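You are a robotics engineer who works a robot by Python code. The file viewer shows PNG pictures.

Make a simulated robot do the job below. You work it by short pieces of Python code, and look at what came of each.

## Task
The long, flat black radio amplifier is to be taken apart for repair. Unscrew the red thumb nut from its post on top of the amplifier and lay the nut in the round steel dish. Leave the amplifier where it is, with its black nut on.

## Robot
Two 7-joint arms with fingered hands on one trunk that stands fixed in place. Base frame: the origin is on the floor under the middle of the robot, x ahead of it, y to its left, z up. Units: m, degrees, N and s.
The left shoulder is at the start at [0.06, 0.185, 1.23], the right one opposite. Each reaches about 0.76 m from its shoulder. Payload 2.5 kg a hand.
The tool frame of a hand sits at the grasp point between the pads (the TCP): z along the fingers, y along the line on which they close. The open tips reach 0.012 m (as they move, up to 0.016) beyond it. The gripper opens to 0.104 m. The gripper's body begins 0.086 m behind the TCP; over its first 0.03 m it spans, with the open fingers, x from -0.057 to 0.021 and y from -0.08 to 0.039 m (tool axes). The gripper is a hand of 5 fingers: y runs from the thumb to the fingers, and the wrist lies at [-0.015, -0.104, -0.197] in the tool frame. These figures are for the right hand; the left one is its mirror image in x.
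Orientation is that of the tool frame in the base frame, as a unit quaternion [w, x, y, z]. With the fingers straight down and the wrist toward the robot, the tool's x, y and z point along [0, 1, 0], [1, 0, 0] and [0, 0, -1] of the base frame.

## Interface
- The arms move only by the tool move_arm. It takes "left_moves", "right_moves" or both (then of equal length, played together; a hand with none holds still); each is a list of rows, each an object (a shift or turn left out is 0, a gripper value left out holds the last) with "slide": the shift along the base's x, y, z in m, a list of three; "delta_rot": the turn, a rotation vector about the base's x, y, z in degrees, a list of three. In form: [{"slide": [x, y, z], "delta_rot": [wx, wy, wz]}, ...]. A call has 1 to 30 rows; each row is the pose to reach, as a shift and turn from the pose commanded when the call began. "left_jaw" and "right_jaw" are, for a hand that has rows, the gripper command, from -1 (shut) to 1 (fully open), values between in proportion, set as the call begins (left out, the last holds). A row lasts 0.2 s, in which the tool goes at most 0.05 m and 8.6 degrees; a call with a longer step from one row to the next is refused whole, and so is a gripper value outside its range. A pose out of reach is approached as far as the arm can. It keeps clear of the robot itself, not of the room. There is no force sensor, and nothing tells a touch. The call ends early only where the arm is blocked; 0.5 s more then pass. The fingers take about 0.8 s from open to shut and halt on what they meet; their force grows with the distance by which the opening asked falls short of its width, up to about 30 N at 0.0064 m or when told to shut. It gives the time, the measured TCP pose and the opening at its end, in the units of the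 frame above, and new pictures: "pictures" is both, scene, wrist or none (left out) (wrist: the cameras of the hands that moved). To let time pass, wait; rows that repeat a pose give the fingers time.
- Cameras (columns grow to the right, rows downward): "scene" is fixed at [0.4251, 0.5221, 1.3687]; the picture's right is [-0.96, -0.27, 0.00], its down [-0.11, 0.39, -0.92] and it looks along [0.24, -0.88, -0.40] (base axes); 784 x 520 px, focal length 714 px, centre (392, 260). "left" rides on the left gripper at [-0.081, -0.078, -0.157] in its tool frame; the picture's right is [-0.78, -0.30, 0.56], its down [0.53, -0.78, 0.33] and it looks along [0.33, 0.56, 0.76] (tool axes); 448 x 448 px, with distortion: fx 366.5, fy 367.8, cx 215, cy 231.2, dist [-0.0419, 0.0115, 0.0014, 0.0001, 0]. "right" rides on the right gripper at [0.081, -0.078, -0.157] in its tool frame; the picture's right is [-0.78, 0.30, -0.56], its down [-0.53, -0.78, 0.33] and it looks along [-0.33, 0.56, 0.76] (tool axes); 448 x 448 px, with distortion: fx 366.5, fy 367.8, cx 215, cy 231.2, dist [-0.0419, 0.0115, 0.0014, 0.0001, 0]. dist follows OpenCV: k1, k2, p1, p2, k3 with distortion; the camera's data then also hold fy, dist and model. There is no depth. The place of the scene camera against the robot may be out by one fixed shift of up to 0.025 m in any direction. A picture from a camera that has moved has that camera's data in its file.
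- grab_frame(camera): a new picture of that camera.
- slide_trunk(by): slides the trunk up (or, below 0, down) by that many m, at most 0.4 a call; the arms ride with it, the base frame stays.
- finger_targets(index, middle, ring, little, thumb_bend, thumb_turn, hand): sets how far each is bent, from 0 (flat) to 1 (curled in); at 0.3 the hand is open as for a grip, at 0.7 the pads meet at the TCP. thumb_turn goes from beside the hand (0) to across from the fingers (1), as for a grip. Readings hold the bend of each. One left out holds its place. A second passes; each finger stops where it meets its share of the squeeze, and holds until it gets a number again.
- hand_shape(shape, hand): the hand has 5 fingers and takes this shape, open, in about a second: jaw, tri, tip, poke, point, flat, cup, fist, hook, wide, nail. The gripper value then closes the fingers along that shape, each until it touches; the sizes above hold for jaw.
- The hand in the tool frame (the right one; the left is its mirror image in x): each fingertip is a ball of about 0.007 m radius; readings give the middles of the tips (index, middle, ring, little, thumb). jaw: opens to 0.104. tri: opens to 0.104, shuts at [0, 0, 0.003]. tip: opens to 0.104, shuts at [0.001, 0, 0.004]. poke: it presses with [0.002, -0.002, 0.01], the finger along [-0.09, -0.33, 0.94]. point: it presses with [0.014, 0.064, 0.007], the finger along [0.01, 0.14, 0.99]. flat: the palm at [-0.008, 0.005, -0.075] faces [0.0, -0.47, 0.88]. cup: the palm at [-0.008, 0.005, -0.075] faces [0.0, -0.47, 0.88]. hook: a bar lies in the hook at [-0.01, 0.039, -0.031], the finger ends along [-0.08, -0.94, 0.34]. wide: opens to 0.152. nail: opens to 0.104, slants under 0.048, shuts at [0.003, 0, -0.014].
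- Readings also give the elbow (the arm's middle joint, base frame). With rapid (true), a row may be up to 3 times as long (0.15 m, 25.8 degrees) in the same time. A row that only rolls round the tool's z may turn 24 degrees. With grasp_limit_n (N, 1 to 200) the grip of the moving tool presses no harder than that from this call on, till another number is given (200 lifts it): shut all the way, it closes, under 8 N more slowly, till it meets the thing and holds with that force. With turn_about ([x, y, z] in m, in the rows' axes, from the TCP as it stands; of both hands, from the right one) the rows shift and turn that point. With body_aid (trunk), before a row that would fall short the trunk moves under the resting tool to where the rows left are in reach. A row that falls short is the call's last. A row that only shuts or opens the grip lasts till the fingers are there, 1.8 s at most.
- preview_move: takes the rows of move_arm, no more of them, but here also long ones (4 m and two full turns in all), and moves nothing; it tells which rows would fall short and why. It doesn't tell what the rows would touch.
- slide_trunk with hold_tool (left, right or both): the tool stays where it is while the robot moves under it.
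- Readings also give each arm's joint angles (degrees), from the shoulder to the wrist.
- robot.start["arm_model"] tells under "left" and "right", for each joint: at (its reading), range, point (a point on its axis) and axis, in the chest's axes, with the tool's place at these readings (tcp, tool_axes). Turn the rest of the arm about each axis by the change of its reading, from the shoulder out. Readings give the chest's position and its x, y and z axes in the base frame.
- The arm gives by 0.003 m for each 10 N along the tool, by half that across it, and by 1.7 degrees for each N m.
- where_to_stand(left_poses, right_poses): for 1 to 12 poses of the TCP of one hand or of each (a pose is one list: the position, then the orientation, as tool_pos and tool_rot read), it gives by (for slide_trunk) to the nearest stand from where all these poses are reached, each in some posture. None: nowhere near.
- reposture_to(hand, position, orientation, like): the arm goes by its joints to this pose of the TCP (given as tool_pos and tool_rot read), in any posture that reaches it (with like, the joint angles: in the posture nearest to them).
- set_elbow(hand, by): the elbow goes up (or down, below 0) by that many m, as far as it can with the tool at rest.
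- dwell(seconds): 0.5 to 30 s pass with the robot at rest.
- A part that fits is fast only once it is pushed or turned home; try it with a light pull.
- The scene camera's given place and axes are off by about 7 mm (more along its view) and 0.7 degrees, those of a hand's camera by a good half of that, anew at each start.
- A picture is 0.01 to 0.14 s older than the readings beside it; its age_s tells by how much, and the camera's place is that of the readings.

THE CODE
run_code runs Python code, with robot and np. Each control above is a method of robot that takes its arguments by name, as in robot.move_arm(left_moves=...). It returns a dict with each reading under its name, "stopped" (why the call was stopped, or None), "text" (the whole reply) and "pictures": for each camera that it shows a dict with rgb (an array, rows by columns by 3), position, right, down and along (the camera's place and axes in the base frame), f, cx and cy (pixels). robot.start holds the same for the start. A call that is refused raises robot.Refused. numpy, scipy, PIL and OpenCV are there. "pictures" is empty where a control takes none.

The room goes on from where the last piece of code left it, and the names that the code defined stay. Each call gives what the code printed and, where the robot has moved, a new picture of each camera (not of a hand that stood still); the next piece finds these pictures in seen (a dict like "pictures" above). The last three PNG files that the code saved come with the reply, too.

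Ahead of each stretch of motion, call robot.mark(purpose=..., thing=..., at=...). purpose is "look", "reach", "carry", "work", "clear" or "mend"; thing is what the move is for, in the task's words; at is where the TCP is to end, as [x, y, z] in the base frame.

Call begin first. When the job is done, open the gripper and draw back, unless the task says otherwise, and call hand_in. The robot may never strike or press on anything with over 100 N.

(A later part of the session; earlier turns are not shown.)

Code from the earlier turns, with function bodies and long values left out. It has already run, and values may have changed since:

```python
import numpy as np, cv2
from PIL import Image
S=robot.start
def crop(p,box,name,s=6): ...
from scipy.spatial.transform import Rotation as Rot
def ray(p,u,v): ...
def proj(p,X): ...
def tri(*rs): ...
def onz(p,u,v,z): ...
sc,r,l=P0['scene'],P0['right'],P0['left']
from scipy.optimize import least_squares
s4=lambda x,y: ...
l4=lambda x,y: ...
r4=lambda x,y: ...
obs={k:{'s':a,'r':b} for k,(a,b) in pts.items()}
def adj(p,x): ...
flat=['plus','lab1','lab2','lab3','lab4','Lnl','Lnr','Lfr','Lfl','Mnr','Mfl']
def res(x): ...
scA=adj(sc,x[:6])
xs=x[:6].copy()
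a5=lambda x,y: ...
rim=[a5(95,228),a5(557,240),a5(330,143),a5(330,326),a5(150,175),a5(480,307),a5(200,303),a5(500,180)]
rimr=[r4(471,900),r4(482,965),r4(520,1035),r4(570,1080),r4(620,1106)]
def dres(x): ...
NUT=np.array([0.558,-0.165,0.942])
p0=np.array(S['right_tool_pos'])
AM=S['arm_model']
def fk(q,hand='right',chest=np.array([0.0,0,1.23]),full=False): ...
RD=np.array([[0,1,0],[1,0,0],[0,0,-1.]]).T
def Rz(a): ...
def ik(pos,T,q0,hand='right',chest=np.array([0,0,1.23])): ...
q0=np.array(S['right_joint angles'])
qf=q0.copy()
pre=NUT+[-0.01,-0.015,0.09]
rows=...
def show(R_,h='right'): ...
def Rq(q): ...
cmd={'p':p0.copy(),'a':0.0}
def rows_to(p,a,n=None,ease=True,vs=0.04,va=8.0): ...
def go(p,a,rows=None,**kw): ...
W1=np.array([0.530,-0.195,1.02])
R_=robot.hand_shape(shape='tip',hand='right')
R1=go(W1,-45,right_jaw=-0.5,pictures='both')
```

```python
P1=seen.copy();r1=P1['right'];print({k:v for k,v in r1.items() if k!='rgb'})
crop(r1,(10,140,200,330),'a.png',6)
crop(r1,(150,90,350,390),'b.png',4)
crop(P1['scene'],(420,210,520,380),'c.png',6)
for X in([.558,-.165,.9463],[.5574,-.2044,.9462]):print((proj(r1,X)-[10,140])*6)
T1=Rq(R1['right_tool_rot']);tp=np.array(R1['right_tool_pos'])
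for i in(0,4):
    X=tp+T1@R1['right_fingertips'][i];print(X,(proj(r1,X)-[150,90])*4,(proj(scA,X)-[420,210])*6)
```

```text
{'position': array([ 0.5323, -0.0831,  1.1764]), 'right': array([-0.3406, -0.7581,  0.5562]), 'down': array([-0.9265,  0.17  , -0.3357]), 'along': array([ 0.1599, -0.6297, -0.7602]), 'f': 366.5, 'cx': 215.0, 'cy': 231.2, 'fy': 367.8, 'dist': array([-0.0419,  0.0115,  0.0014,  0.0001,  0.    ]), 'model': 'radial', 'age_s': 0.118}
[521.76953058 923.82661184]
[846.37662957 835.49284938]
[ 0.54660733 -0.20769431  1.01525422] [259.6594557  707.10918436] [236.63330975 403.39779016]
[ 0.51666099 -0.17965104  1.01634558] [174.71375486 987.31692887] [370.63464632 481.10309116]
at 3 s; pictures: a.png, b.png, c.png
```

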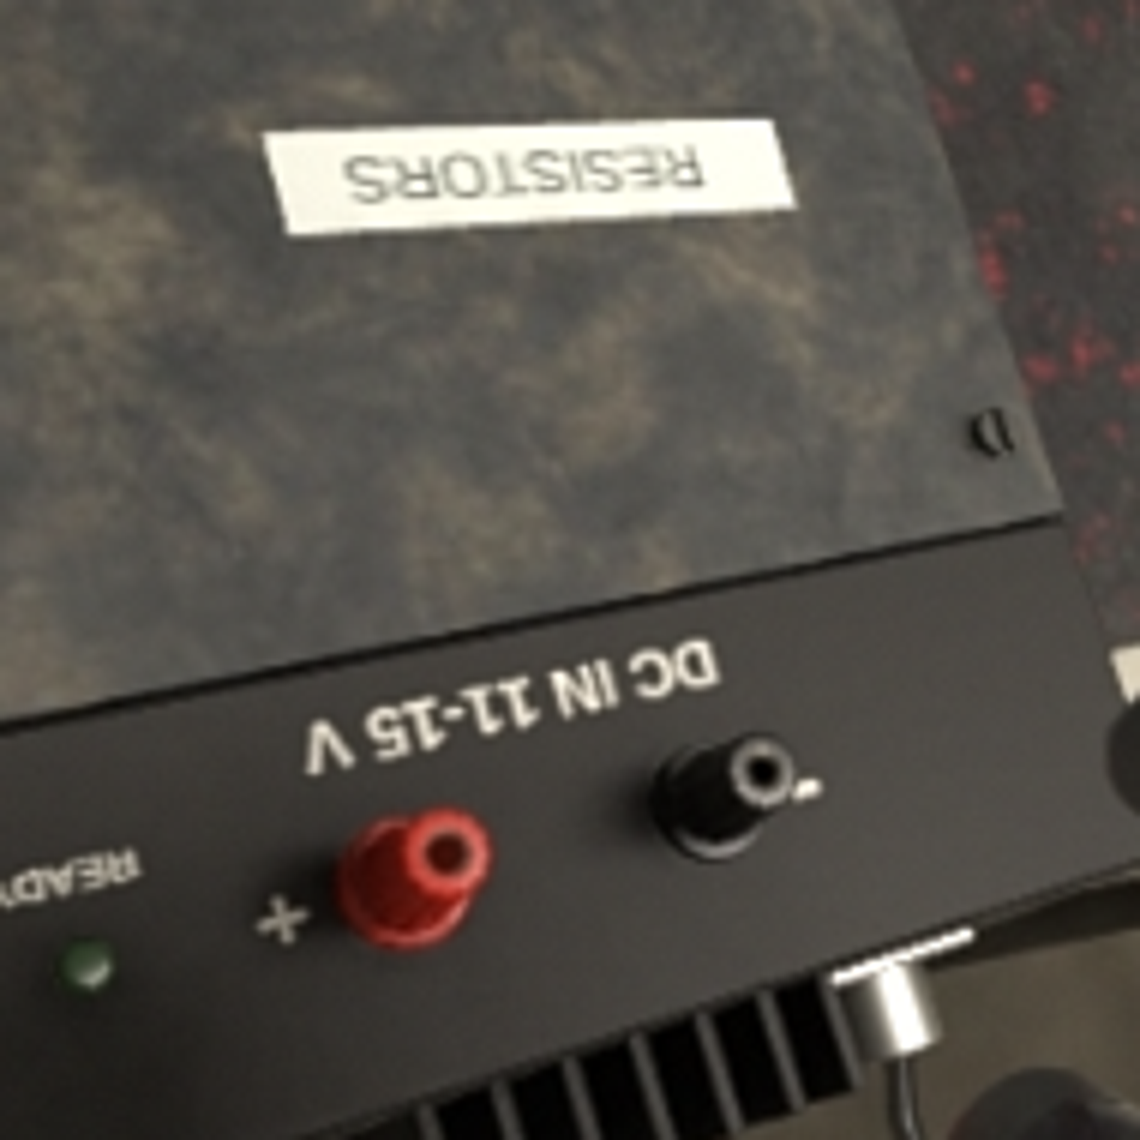

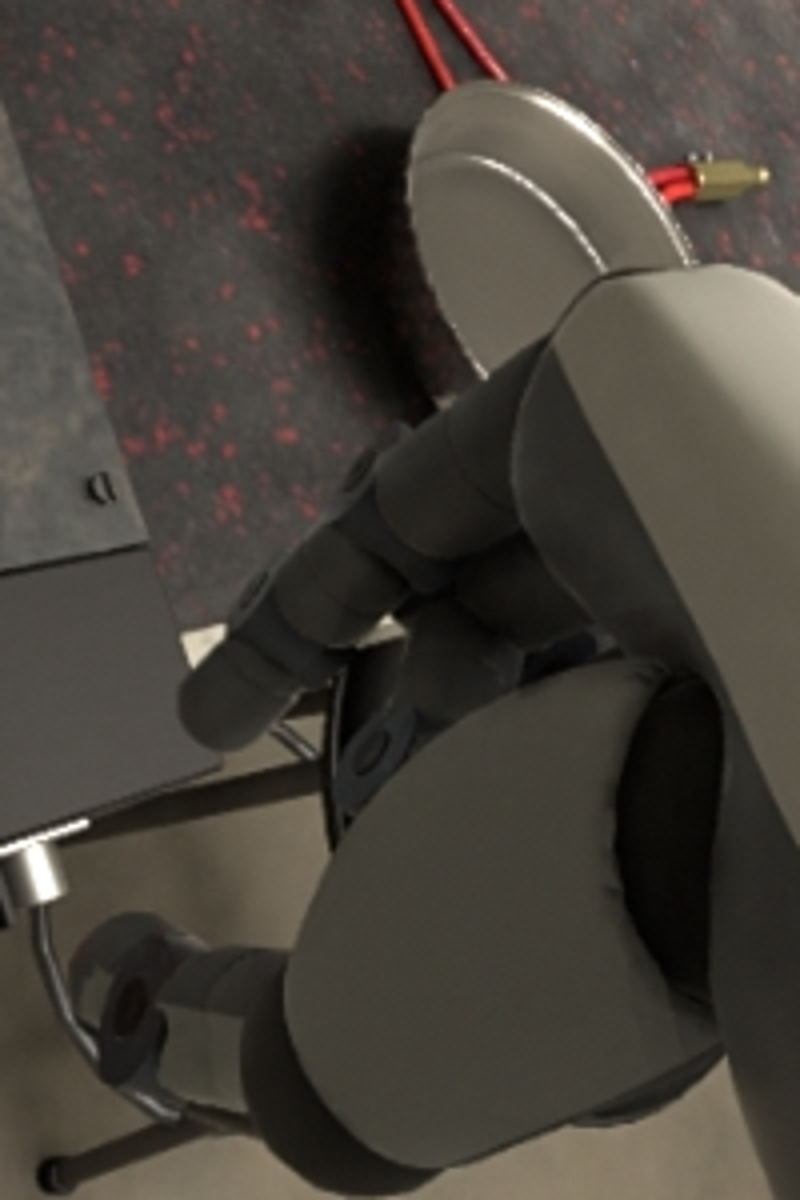

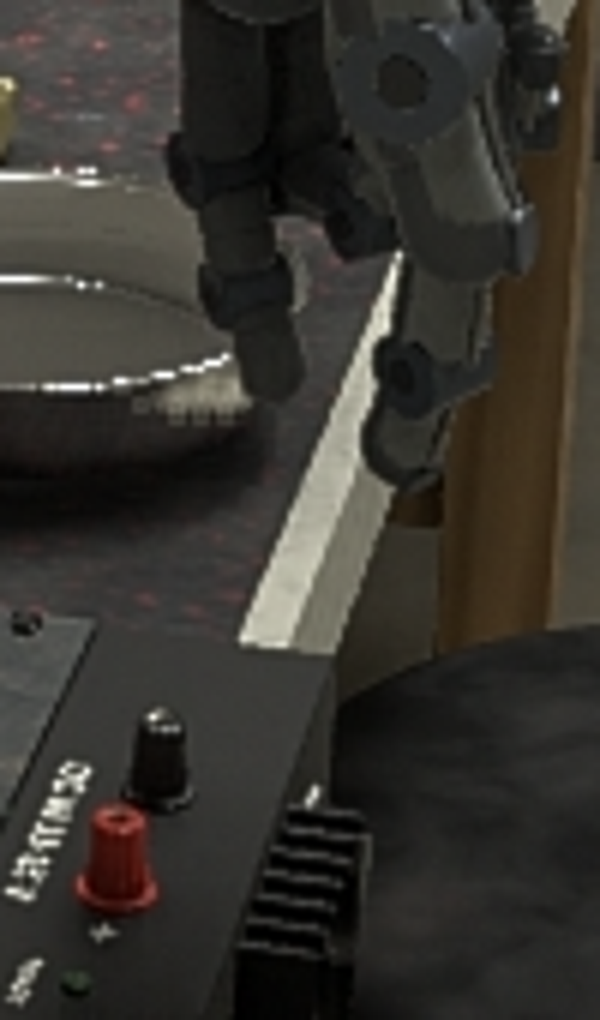

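```python
a6=lambda x,y:(10+x/6,140+y/6); b4=lambda x,y:(150+x/4,90+y/4); c6=lambda x,y:(420+x/6,210+y/6)
for n,uv in {'redtop':(448,853),'blacktop':(762,772),'screw':(990,433),'plus':(283,920),'lab1':(263,132),'lab2':(286,236),'lab3':(798,208),'lab4':(773,119)}.items():obs[n]['r1']=a6(*uv)
obs['led']={'s':a5(363,820),'r1':a6(88,966)}
obs['corner']={'s':a5(380,517),'r':(840/7,80+636/7),'r1':a6(1063,515)}
obs['plug']={'s':a5(305,70),'r1':b4(764,176)}
cams={'s':sc,'r':r,'l':l,'r1':r1}
toolR={'r':Rq(S['right_tool_rot']),'r1':T1}
def tipw(R_,i,h='right'):return np.array(R_[h+'_tool_pos'])+Rq(R_[h+'_tool_rot'])@R_[h+'_fingertips'][i]
anch=[('r1',tipw(R1,0),b4(221,707),1.0),('r1',tipw(R1,4),b4(135,970),3.0),('s',tipw(R1,0),c6(272,372),0.7),('s',tipw(R1,4),c6(402,452),1.2)]
def mount(p,T,x):return adj(p,np.r_[T@x[:3],T@x[3:]])
def solve():
    global xs,xr,XX,scA,CA
    names=list(obs);rk=[c for c in cams if c[0]=='r']
    X0=np.array([tri(*[ray(cams[c],*uv) for c,uv in obs[n].items()])[0] for n in names])
    n0=18+6*len(rk)
    def mk(x):
        C={'s':adj(sc,x[:6]),'l':adj(l,x[12:18])}
        for j,c in enumerate(rk):C[c]=adj(mount(cams[c],toolR[c],x[6:12]),x[18+6*j:24+6*j])
        return C
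    def res(x):
        C=mk(x);X=x[n0:].reshape(-1,3);o=[]
        for n,Xi in zip(names,X):
            for c,uv in obs[n].items():o+=list((proj(C[c],Xi)-uv)/0.5)
        for c,Xw,uv,sg in anch:o+=list((proj(C[c],Xw)-uv)/sg)
        o+=list(x[0:3]/0.012)+list(x[3:6]/np.radians(.5))
        for i in(6,12):o+=list(x[i:i+3]/0.003)+list(x[i+3:i+6]/np.radians(.35))
        for j in range(len(rk)):o+=list(x[18+6*j:21+6*j]/0.0004)+list(x[21+6*j:24+6*j]/np.radians(.08))
        z=np.array([X[names.index(n),2] for n in flat]);o+=list((z-z.mean())/0.0007)
        return np.array(o)
    f=least_squares(res,np.r_[np.zeros(n0),X0.ravel()],loss='soft_l1',x_scale=0.003);x=f.x
    print('cost',f.cost)
    for i,c in enumerate(['s','r(tool)','l']+rk):print(c,x[6*i:6*i+3].round(4),np.degrees(x[6*i+3:6*i+6]).round(2))
    XX=dict(zip(names,x[n0:].reshape(-1,3)));CA=mk(x);xs=x[:6];xr=x[6:12];scA=CA['s']
    for n in('redtop','blacktop','plus','lab1','led','plug','hole','cap1'):print(n,XX[n].round(4),{c:(proj(CA[c],XX[n])-uv).round(1).tolist() for c,uv in obs[n].items()})
    for c,Xw,uv,sg in anch:print(c,(proj(CA[c],Xw)-uv).round(1))
    print('sd',np.sqrt(np.diag(np.linalg.inv(f.jac.T@f.jac)))[n0:n0+3].round(4))
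solve()
rim1=[b4(480,82),b4(425,118),b4(408,190),b4(430,285),b4(485,378),b4(570,108),b4(640,170),b4(693,260)]
def dres(x):
    return [np.linalg.norm(onz(CA[c],*uv,x[2])[:2]-x[:2])-x[3] for c,L in(('s',rim),('r',rimr),('r1',rim1)) for uv in L]
g=least_squares(dres,[.63,-.42,.9,.06]);print(g.x.round(4),np.round(g.fun,4))
```

```text
cost 19.454935567060748
s [ 0.0044  0.0222 -0.0009] [ 0.35  0.25 -0.07]
r(tool) [-0.0003  0.0007 -0.0027] [-0.29 -1.05  0.62]
l [-0.0002 -0.0005 -0.0033] [ 0.18 -0.11 -0.07]
r [ 0.0002 -0.0001  0.0002] [ 0.   -0.06 -0.09]
r1 [-0.0001  0.0002 -0.0001] [0.01 0.04 0.05]
redtop [ 0.5666 -0.1699  0.9335] {'s': [-0.1, -0.4], 'r': [-0.0, 0.3], 'r1': [-0.2, 0.0]}
blacktop [ 0.5662 -0.2102  0.9332] {'s': [0.0, 0.1], 'r': [-0.0, -0.1], 'r1': [0.1, -0.0]}
plus [ 0.5664 -0.1559  0.9161] {'s': [-0.3, -0.1], 'r': [0.1, -0.1], 'r1': [0.1, 0.2]}
lab1 [ 0.6644 -0.1797  0.9162] {'s': [-0.3, -0.3], 'r': [0.3, -0.0], 'r1': [-0.1, 0.4]}
led [ 0.5673 -0.135   0.9169] {'s': [-0.0, -0.0], 'r1': [0.0, 0.0]}
plug [ 0.7189 -0.726   0.8639] {'s': [0.1, 0.1], 'r1': [0.0, -0.2]}
hole [ 0.8181 -0.0095  0.885 ] {'s': [-0.1, -0.1], 'l': [0.1, 0.2]}
cap1 [ 1.0454 -0.0486  0.8637] {'s': [0.1, 0.2], 'l': [-0.2, -0.3]}
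r1 [-0.9 -1.1]
r1 [-0.9  2.7]
s [0.1 0. ]
s [ 0.5 -1. ]
sd [0.0007 0.0013 0.0014]
[ 0.66   -0.5028  0.898   0.0748] [ 0.001   0.0003 -0.0013  0.0003 -0.0018  0.0011 -0.0028 -0.0019 -0.0002
  0.0019  0.0018 -0.0003 -0.001   0.0007 -0.0001  0.     -0.0004 -0.0011
  0.0016  0.0023 -0.    ]
at 3 s; pictures: none, as the robot has not moved
```

```python
NUT=np.array([0.5666,-0.1699,0.930])
OFF=np.array([0.0011,-0.0004,0])
def tcp_for(c,a):return np.array(c)-Rz(a)@RD@OFF
W2=tcp_for([NUT[0],NUT[1],0.958],-85)
rows=rows_to(W2,-85)
test=rows+[{'slide':list(tcp_for(NUT,a)-cmd['p']),'delta_rot':[0,0,a-cmd['a']]} for a in(-85,-90,-92,-85,-70,-50,-30,-10,10,20,25,30,32,35)]
print(len(rows),robot.preview_move(right_moves=test)['text'])
R2=go(W2,-85,rows=rows,pictures='both')
```

```text
5 right hand would fall short: row 19 (row 19: joint 7 at its end (1 is at the shoulder); short by 0.002 m and 5.0 degrees; another posture of the arm reaches the last pose; with body_aid the robot looks for a place from which the rows are in reach)
right fingertips at the last pose, as now bent (base frame): [[0.584, -0.159, 0.926], [0.57, -0.181, 0.977], [0.576, -0.196, 0.985], [0.582, -0.206, 0.992], [0.551, -0.184, 0.927]]
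t 4.4 stopped None
 pos [0.5666, -0.1713, 0.9584] rot [  0.18   0.18 -84.96] gap 0.0261 bend [0.6, 0.93, 0.95, 0.96, 0.6, 1.0]
 tips [[0.0018, 0.02, 0.0038], [-0.0089, -0.0045, -0.0472], [-0.0245, -0.0077, -0.055], [-0.0362, -0.0085, -0.0618], [0.0004, -0.021, 0.0026]]
 q [77.3, 9.8, -80.6, 47.8, -135.9, 106.0, -61.3] chest [0.0, 0.0002, 1.2304]
at 4 s; pictures: scene, right
```

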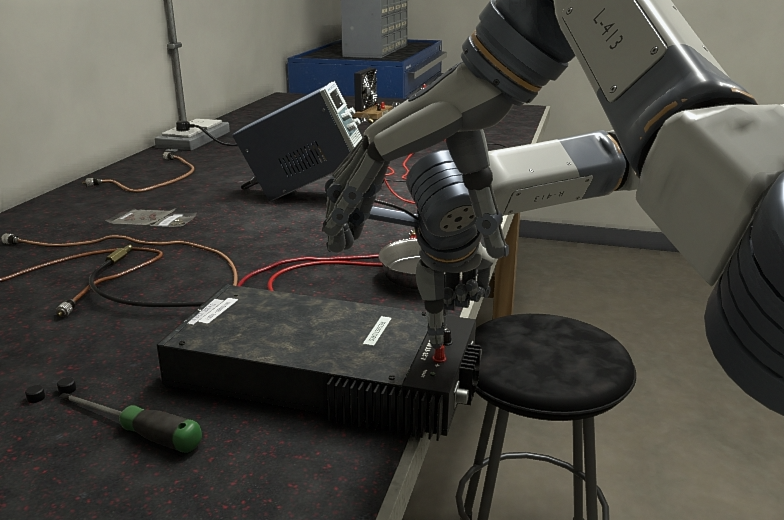

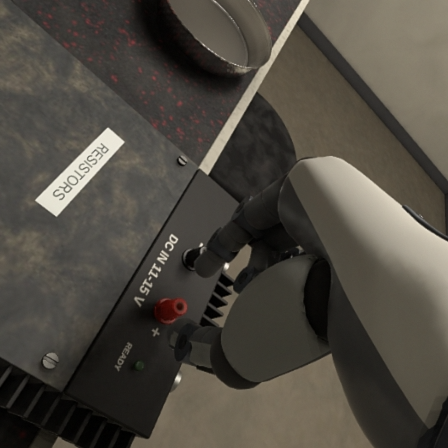

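```python
P2=seen.copy();r2=P2['right'];T2=Rq(R2['right_tool_rot'])
crop(r2,(120,230,240,380),'a.png',8)
crop(r2,(25,110,215,380),'b.png',4)
crop(P2['scene'],(405,290,475,380),'c.png',10)
r2A=mount(r2,T2,xr)
for n in('redtop','plus','led'):print(n,(proj(r2A,XX[n])-[120,230])*8)
for n in('lab1','lab2','lab3','lab4','screw','scf'):print(n,(proj(r2A,XX[n])-[25,110])*4)
for i in(0,4):print((proj(r2A,tipw(R2,i))-[120,230])*8,(proj(scA,tipw(R2,i))-[405,290])*10)
```

```text
redtop [474.66443839 614.68535795]
plus [281.30496634 819.14243612]
led [ 141.49814528 1080.36983733]
lab1 [ 34.19568182 360.24687047]
lab2 [119.85717424 427.43066896]
lab3 [397.0405511  126.11995509]
lab4 [330.48266013  65.19496235]
screw [625.39491007 204.63171128]
scf [  90.9128145  1006.50494531]
[709.03616521 278.67316727] [361.71942619 317.00960456]
[542.5375426  835.94799146] [331.87069256 479.90748169]
at 4 s; pictures: a.png, b.png, c.png
```

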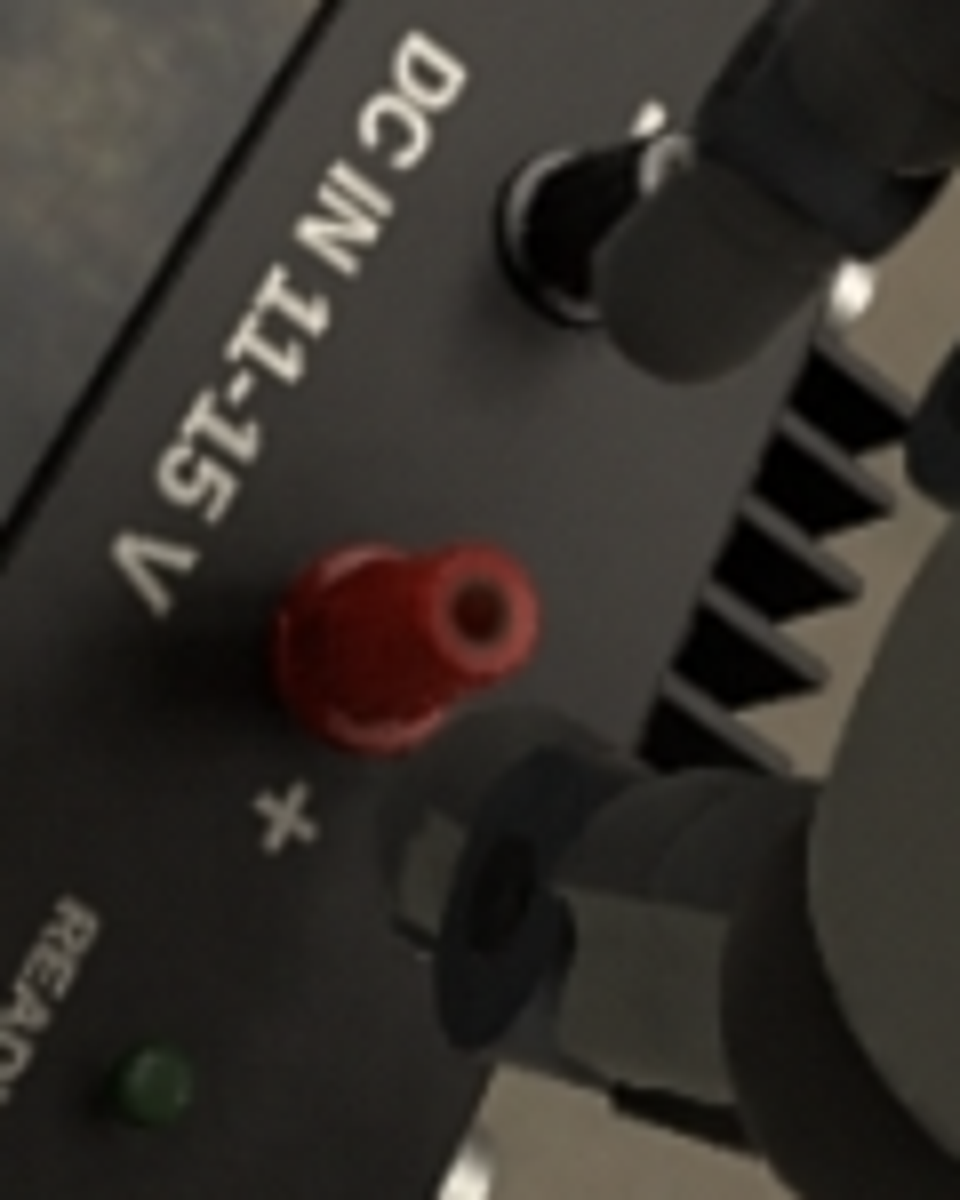

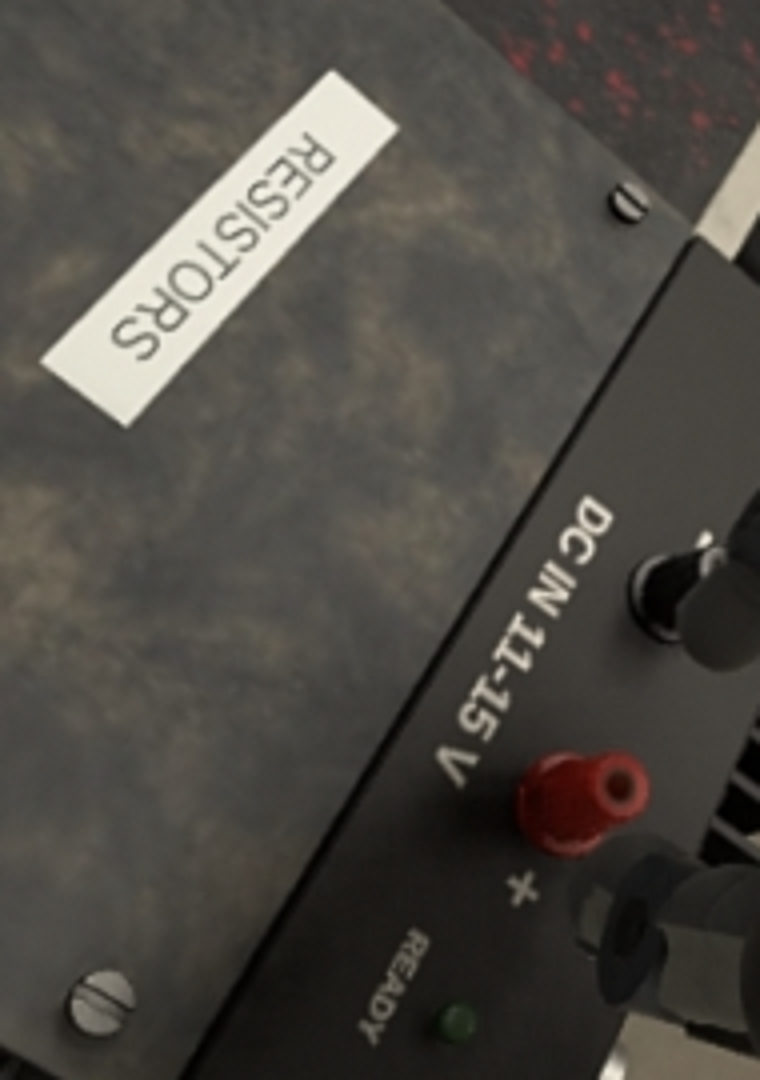

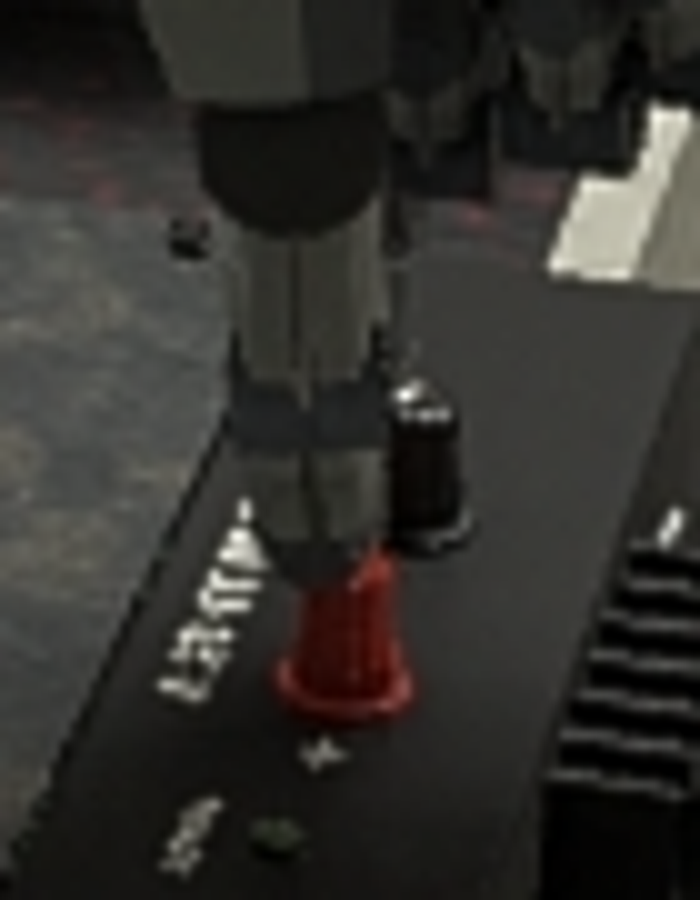

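```python
a8=lambda x,y:(120+x/8,230+y/8); bb=lambda x,y:(25+x/4,110+y/4); c10=lambda x,y:(405+x/10,290+y/10)
for n,uv in {'redtop':a8(481,613),'plus':a8(285,818),'led':a8(153,1085),'lab1':bb(39,361),'lab2':bb(126,429),'lab3':bb(401,128),'lab4':bb(333,68),'screw':bb(629,202),'scf':bb(100,1002),'corner':bb(697,233)}.items():obs[n]['r2']=uv
cams['r2']=r2;toolR['r2']=T2
anch=[('r1',tipw(R1,0),b4(223,707),1.0),('s',tipw(R1,0),c6(272,372),0.7),('s',tipw(R1,4),c6(402,452),1.5),('r2',tipw(R2,0),a8(690,288),1.0),('r2',tipw(R2,4),a8(497,825),4.0),('s',tipw(R2,4),c10(315,515),1.5)]
solve()
def enh(p,box,name,s=8,gam=0.55,marks=()):
    im=np.asarray(p['rgb']).astype(float)[box[1]:box[3],box[0]:box[2]]
    im=(255*(im/255)**gam).astype(np.uint8);im=cv2.resize(im,None,fx=s,fy=s,interpolation=cv2.INTER_CUBIC)
    for uv,rad in marks:cv2.circle(im,tuple(int(v) for v in (np.array(uv)-box[:2])*s),max(2,int(rad*s)),(0,255,255),1)
    Image.fromarray(im).save(name)
def ball(c,X,rad=0.007):return proj(c,X),rad*c['f']/((np.array(X)-c['position'])@c['along'])
enh(P2['scene'],(405,300,475,375),'a.png',12,marks=[ball(scA,tipw(R2,i)) for i in(0,4)]+[ball(scA,XX['redtop'],.005)])
enh(r2,(140,230,250,380),'b.png',7,marks=[ball(CA['r2'],tipw(R2,i)) for i in(0,4)]+[ball(CA['r2'],XX['redtop'],.005)])
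enh(P1['scene'],(440,240,515,310),'c.png',12,marks=[ball(scA,tipw(R1,i)) for i in(0,4)])
```

```text
cost 25.777825111079142
s [ 0.0043  0.0158 -0.0026] [ 0.38  0.23 -0.04]
r(tool) [-0.0007  0.0015 -0.0036] [-0.18 -1.09  0.61]
l [-0.0002 -0.002  -0.0044] [ 0.15 -0.1  -0.04]
r [ 0.0003 -0.      0.0001] [ 0.02 -0.04 -0.07]
r1 [-0.0002  0.0001 -0.0002] [0.   0.09 0.03]
r2 [0.0001 0.     0.0001] [-0.01 -0.01  0.01]
redtop [ 0.566  -0.1706  0.9348] {'s': [-0.1, -0.4], 'r': [0.0, 0.3], 'r1': [-0.0, -0.0], 'r2': [-0.1, 0.1]}
blacktop [ 0.5656 -0.2106  0.9344] {'s': [0.1, 0.1], 'r': [-0.0, -0.0], 'r1': [0.1, -0.1]}
plus [ 0.5659 -0.1565  0.9174] {'s': [-0.3, 0.1], 'r': [0.1, -0.2], 'r1': [0.1, 0.1], 'r2': [0.1, 0.0]}
lab1 [ 0.6635 -0.1803  0.9176] {'s': [-0.5, -0.3], 'r': [0.3, -0.1], 'r1': [-0.0, 0.4], 'r2': [0.0, 0.1]}
led [ 0.5665 -0.1354  0.919 ] {'s': [0.1, -0.2], 'r1': [-0.1, 0.2], 'r2': [-0.1, -0.1]}
plug [ 0.7189 -0.7287  0.8628] {'s': [0.2, 0.1], 'r1': [0.0, -0.2]}
hole [ 0.8157 -0.0113  0.8867] {'s': [-0.1, -0.1], 'l': [0.1, 0.2]}
cap1 [ 1.0414 -0.0501  0.8656] {'s': [0.1, 0.2], 'l': [-0.2, -0.4]}
r1 [-3.4 -0.9]
s [-0.3  0.6]
s [ 0.2 -0.2]
r2 [ 0.7 -0.3]
r2 [3.7 2.2]
s [ 1.  -2.4]
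sd [0.0005 0.0008 0.0011]
at 4 s; pictures: a.png, b.png, c.png
```

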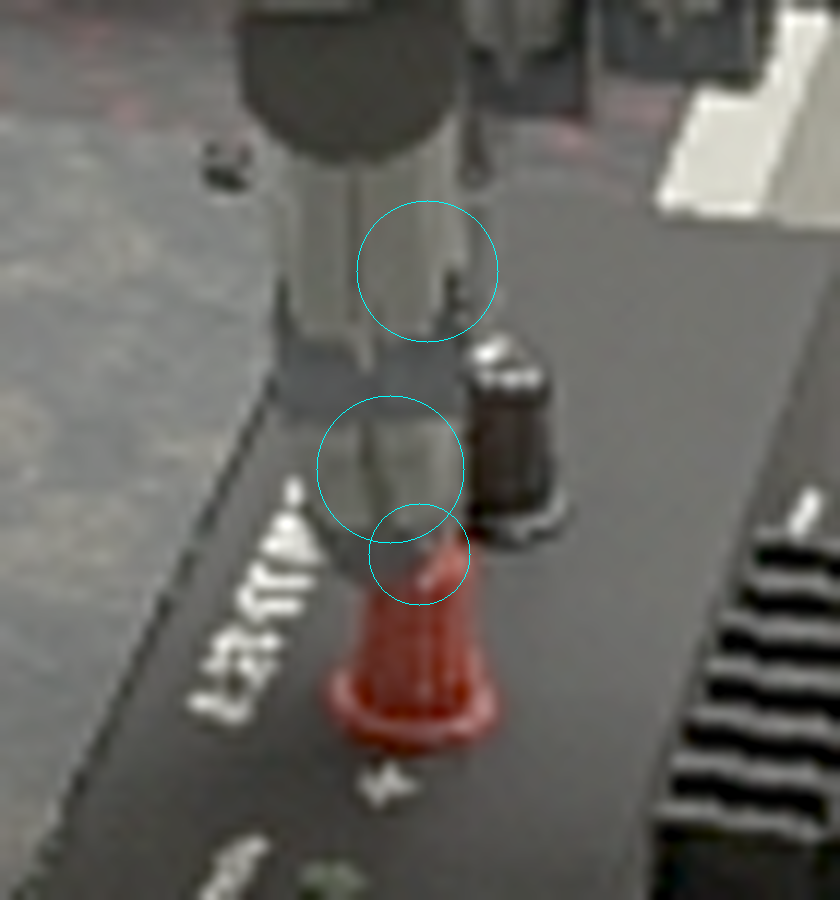

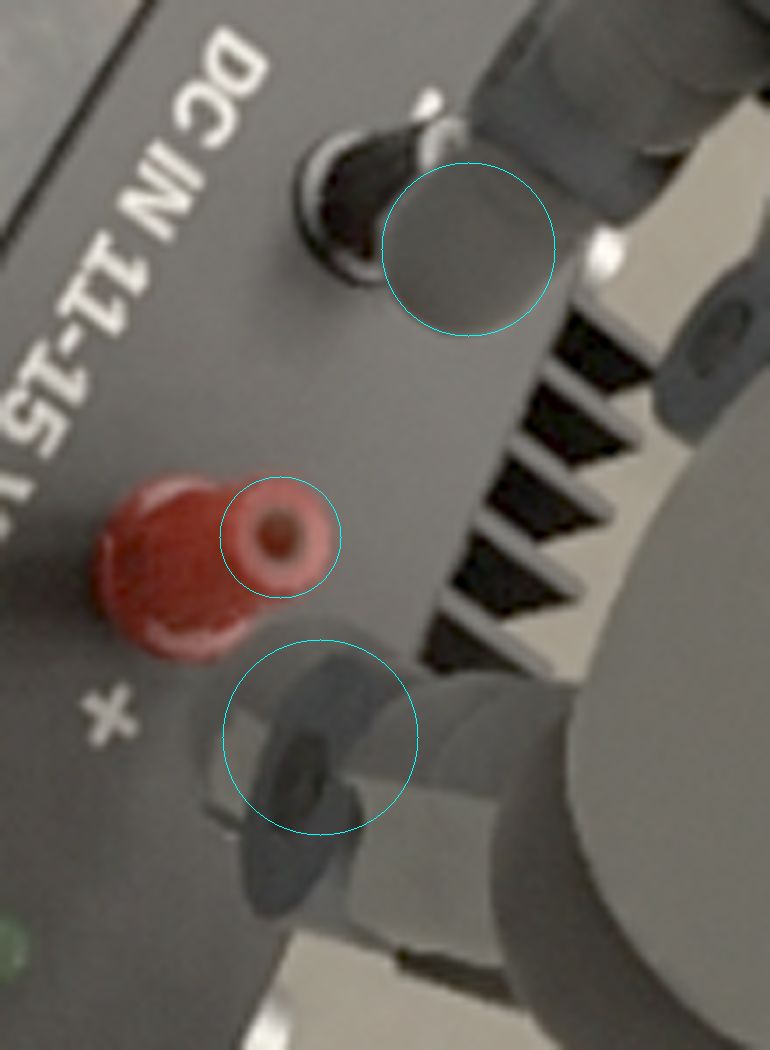

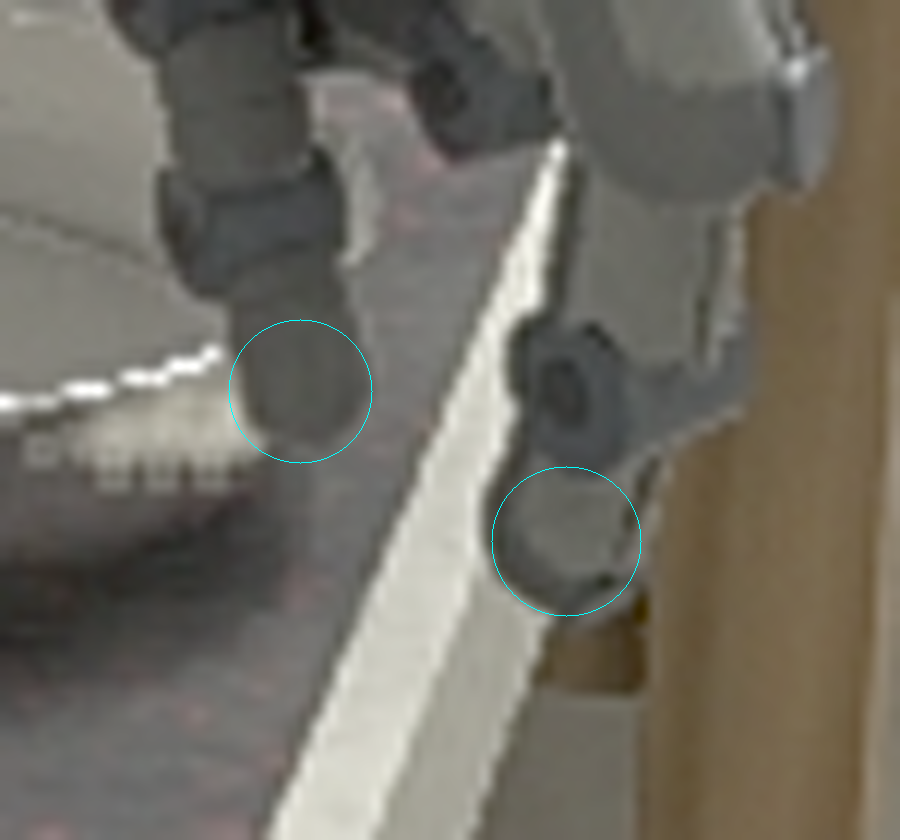

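```python
OFF=np.array([0.001,0,0])
C=np.array([0.5661,-0.1705,0.9315])
robot.mark(purpose='reach',thing='red thumb nut',at=[float(v) for v in tcp_for(C,-88)])
R3=go(tcp_for(C,-88),-88,n=3,right_jaw=-0.6,pictures='both')
def look(R_,name='a.png',s=8):
    p=R_['pictures']['right'];enh(p,(150,235,260,365),name,s,gam=0.7)
look(R3)
enh(R3['pictures']['scene'],(405,310,475,385),'b.png',12)
```

```text
t 5.5 stopped None
 pos [0.5637, -0.1726, 0.9306] rot [  0.09   0.09 -87.82] gap 0.0189 bend [0.62, 0.93, 0.95, 0.96, 0.62, 1.0]
 tips [[0.0002, 0.0174, 0.0042], [-0.0089, -0.0045, -0.0472], [-0.0245, -0.0077, -0.055], [-0.0362, -0.0085, -0.0618], [-0.0008, -0.0189, 0.0039]]
 q [76.1, 6.8, -84.4, 41.0, -133.3, 101.9, -59.0] chest [0.0, 0.0003, 1.2307]
at 5 s; pictures: scene, right, a.png, b.png
```

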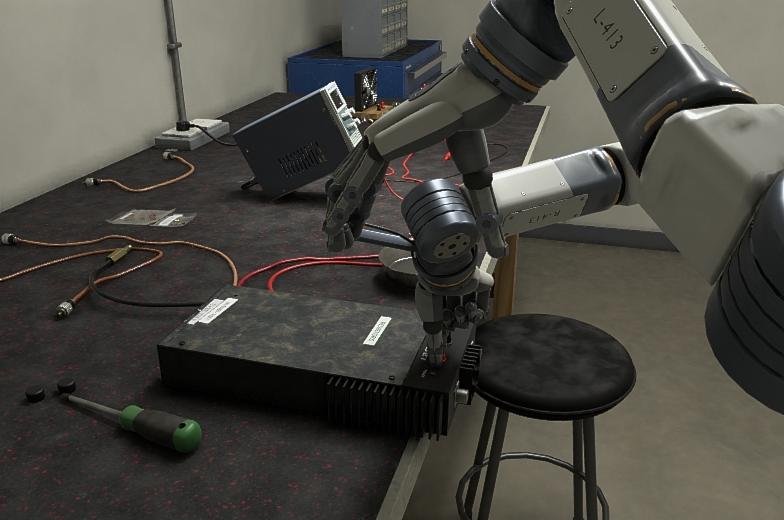

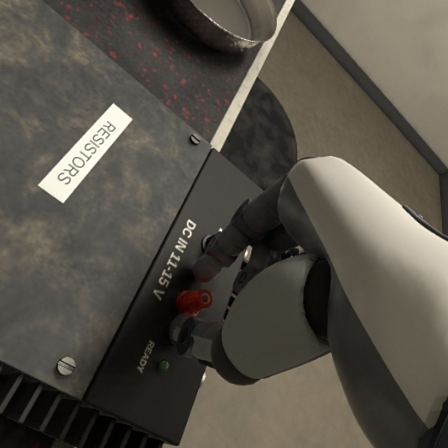

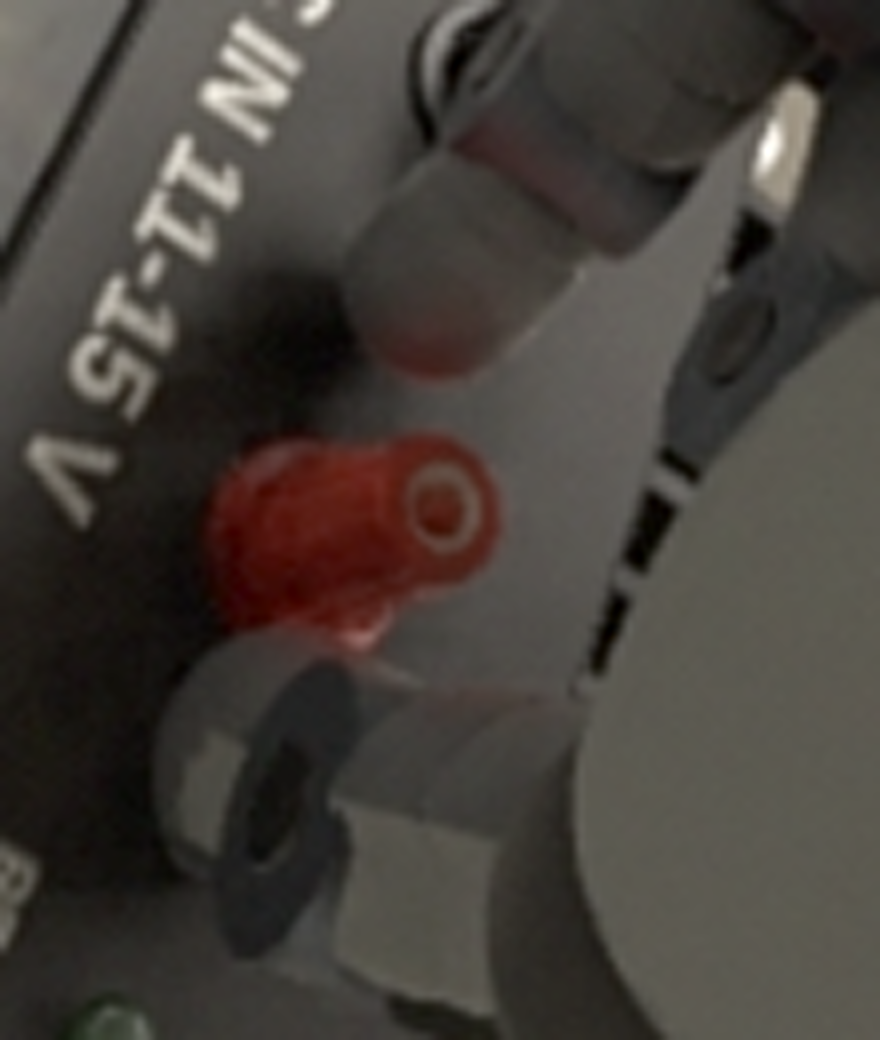

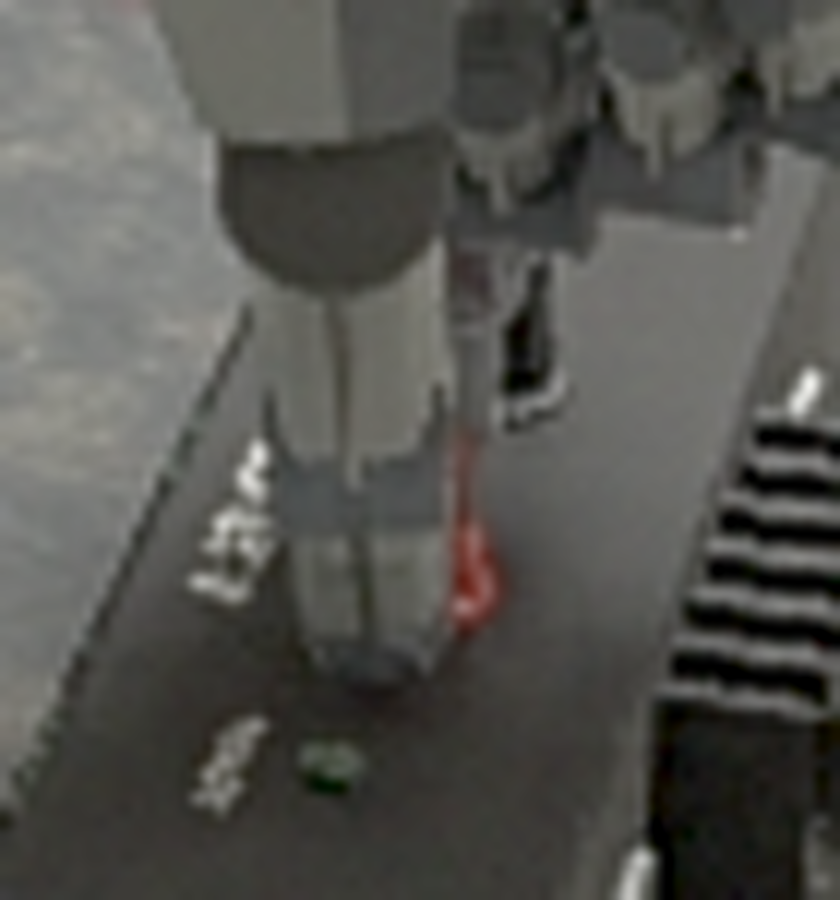

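```python
P3=seen.copy()
# nominal camera in tool frame
def camtool(p,R_):
    T=Rq(R_['right_tool_rot']);return T.T@(p['position']-R_['right_tool_pos']),T.T@np.array([p['right'],p['down'],p['along']]).T
for p,R_ in((r,S),(R1['pictures']['right'],R1),(r1,R1),(r2,R2),(R3['pictures']['right'],R3),(P3['right'],R3)):print(camtool(p,R_)[0].round(4),p['position'])
cp,cR=camtool(r,S)
CT=dict(r);CT.update(position=cp,right=cR[:,0],down=cR[:,1],along=cR[:,2]);CT=adj(CT,xr)
print('nut top in tool',[onz(CT,150+441/8,235+508/8,z).round(4) for z in(-0.002,-0.0035,-0.005)])
print('index',onz(CT,150+438/8,235+285/8,0.004),'thumb',onz(CT,150+285/8,235+757/8,0.003))
enh(P3['right'],(25,90,225,390),'a.png',4,gam=.8)
```

```text
[ 0.0808 -0.0773 -0.156 ] [ 0.3258 -0.2517  1.2843]
[ 0.0798 -0.0779 -0.1575] [ 0.5323 -0.0831  1.1764]
[ 0.0798 -0.0779 -0.1575] [ 0.5323 -0.0831  1.1764]
[ 0.0816 -0.0788 -0.1558] [ 0.641  -0.0863  1.1145]
[ 0.0834 -0.0789 -0.1567] [ 0.644  -0.0909  1.0875]
[ 0.0834 -0.0789 -0.1567] [ 0.644  -0.0909  1.0875]
nut top in tool [array([-0.0019,  0.001 , -0.002 ]), array([-0.0011,  0.0003, -0.0035]), array([-0.0004, -0.0005, -0.005 ])]
index [0.00080431 0.01831746 0.004     ] thumb [ 0.00024281 -0.01676907  0.003     ]
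at 5 s; pictures: a.png
```

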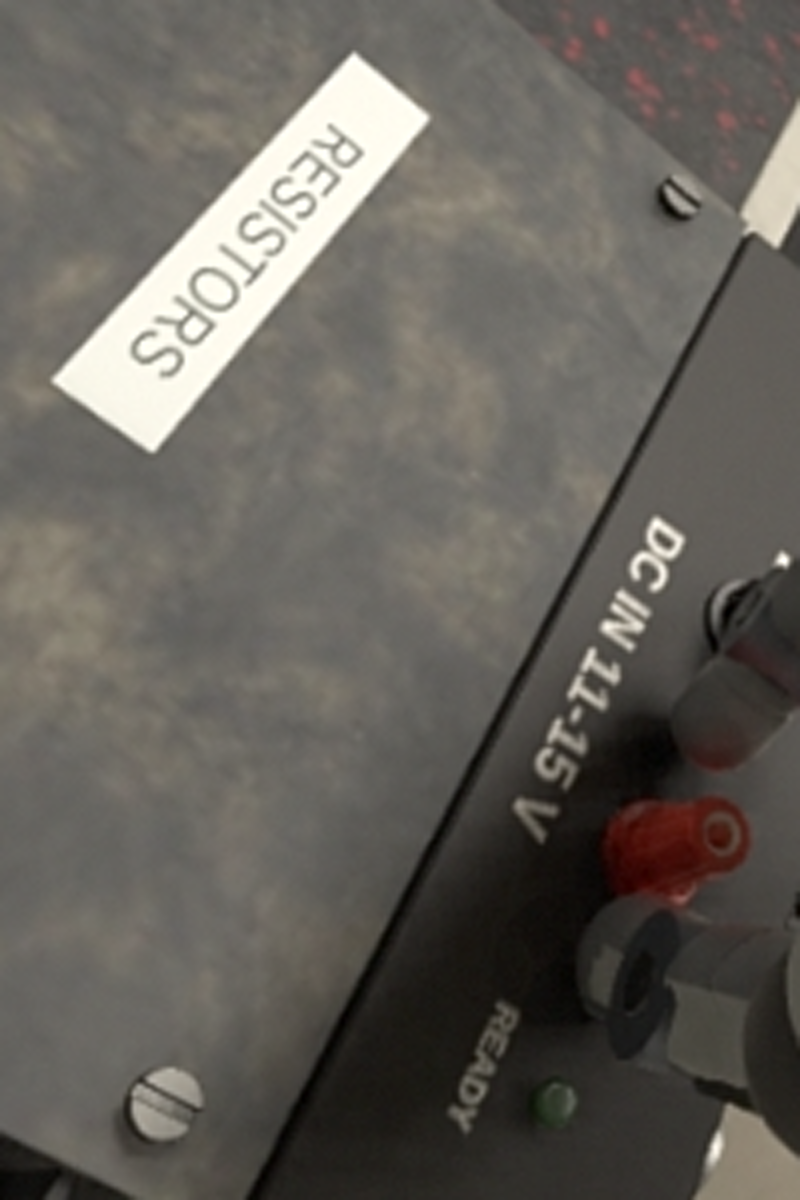

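```python
bb3=lambda x,y:(25+x/4,90+y/4)
o3={'redtop':(150+441/8,235+508/8),'lab1':bb3(50,379),'lab2':bb3(153,455),'lab3':bb3(432,118),'lab4':bb3(353,50),'screw':bb3(680,196),'scf':bb3(165,1104),'led':bb3(555,1103),'corner':bb3(747,233)}
for n,uv in o3.items():obs[n]['r3']=uv
cams['r3']=P3['right'];toolR['r3']=Rq(R3['right_tool_rot'])
c3=mount(P3['right'],toolR['r3'],xr)
ff=least_squares(lambda x:np.concatenate([proj(adj(c3,x),XX[n])-uv for n,uv in o3.items()]+[x[3:]/np.radians(.3)*.3]),np.zeros(6),x_scale=.002)
print(ff.x[:3].round(4),np.degrees(ff.x[3:]).round(2),ff.fun.round(1))
c3=adj(c3,ff.x);Xc=np.array([c3['right'],c3['down'],c3['along']])@(XX['redtop']-c3['position'])
CT=dict(r);CT.update(position=np.array([.081,-.078,-.157]),right=cR[:,0],down=cR[:,1],along=cR[:,2]);CT=adj(CT,xr)
print('nut top in tool',CT['position']+np.array([CT['right'],CT['down'],CT['along']]).T@Xc)
print('index',onz(CT,150+438/8,235+285/8,0.004),'thumb',onz(CT,150+285/8,235+757/8,0.003))
OFF=np.array([0.0005,0,0])
C=np.array([0.5640,-0.1703,0.9315])
print(tcp_for(C,-88)-cmd['p'])
R4=go(tcp_for(C,-88),-88,n=1)
def grip(v,lim=None,pics='both'):
    kw={} if lim is None else {'grasp_limit_n':lim}
    R_=robot.move_arm(right_moves=[{'slide':[0,0,0],'delta_rot':[0,0,0]}],right_jaw=v,pictures=pics,**kw);show(R_);return R_
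R5=grip(-1,18)
look(R5)
enh(R5['pictures']['scene'],(405,310,475,385),'b.png',12)
```

```text
[ 0.0026  0.0016 -0.0011] [-0.37  0.47  0.  ] [ 0.4  0.1  0.2  0.2 -0.3 -0.1 -0.2 -0.1  0.4  0.3 -0.7  0.9 -0.2 -0.1
 -0.1 -0.1  0.5 -1.2 -0.4  0.5  0. ]
nut top in tool [-0.00122108 -0.00036197 -0.00447195]
index [0.00051997 0.01819263 0.004     ] thumb [-4.79597623e-05 -1.71060880e-02  3.00000000e-03]
[-0.0016003   0.00021745  0.        ]
t 6.0 stopped None
 pos [0.5645, -0.1709, 0.9317] rot [  0.09   0.09 -87.71] gap 0.0189 bend [0.62, 0.93, 0.95, 0.96, 0.63, 1.0]
 tips [[0.0002, 0.0174, 0.0042], [-0.0089, -0.0045, -0.0472], [-0.0245, -0.0077, -0.055], [-0.0362, -0.0085, -0.0618], [-0.0008, -0.0189, 0.0039]]
 q [76.0, 7.3, -84.4, 42.3, -133.2, 102.4, -58.5] chest [0.0, 0.0003, 1.2307]
t 7.5 stopped None
 pos [0.5641, -0.1708, 0.9316] rot [  0.     0.   -87.71] gap 0.0049 bend [0.68, 0.97, 0.99, 1.0, 0.68, 1.0]
 tips [[0.0011, 0.009, 0.0041], [-0.0092, -0.0031, -0.0529], [-0.0239, -0.0073, -0.0606], [-0.036, -0.0077, -0.0668], [-0.0018, -0.0109, 0.0034]]
 q [75.9, 7.3, -84.4, 42.3, -133.2, 102.4, -58.4] chest [-0.0001, 0.0004, 1.2307]
at 8 s; pictures: scene, right, a.png, b.png
```

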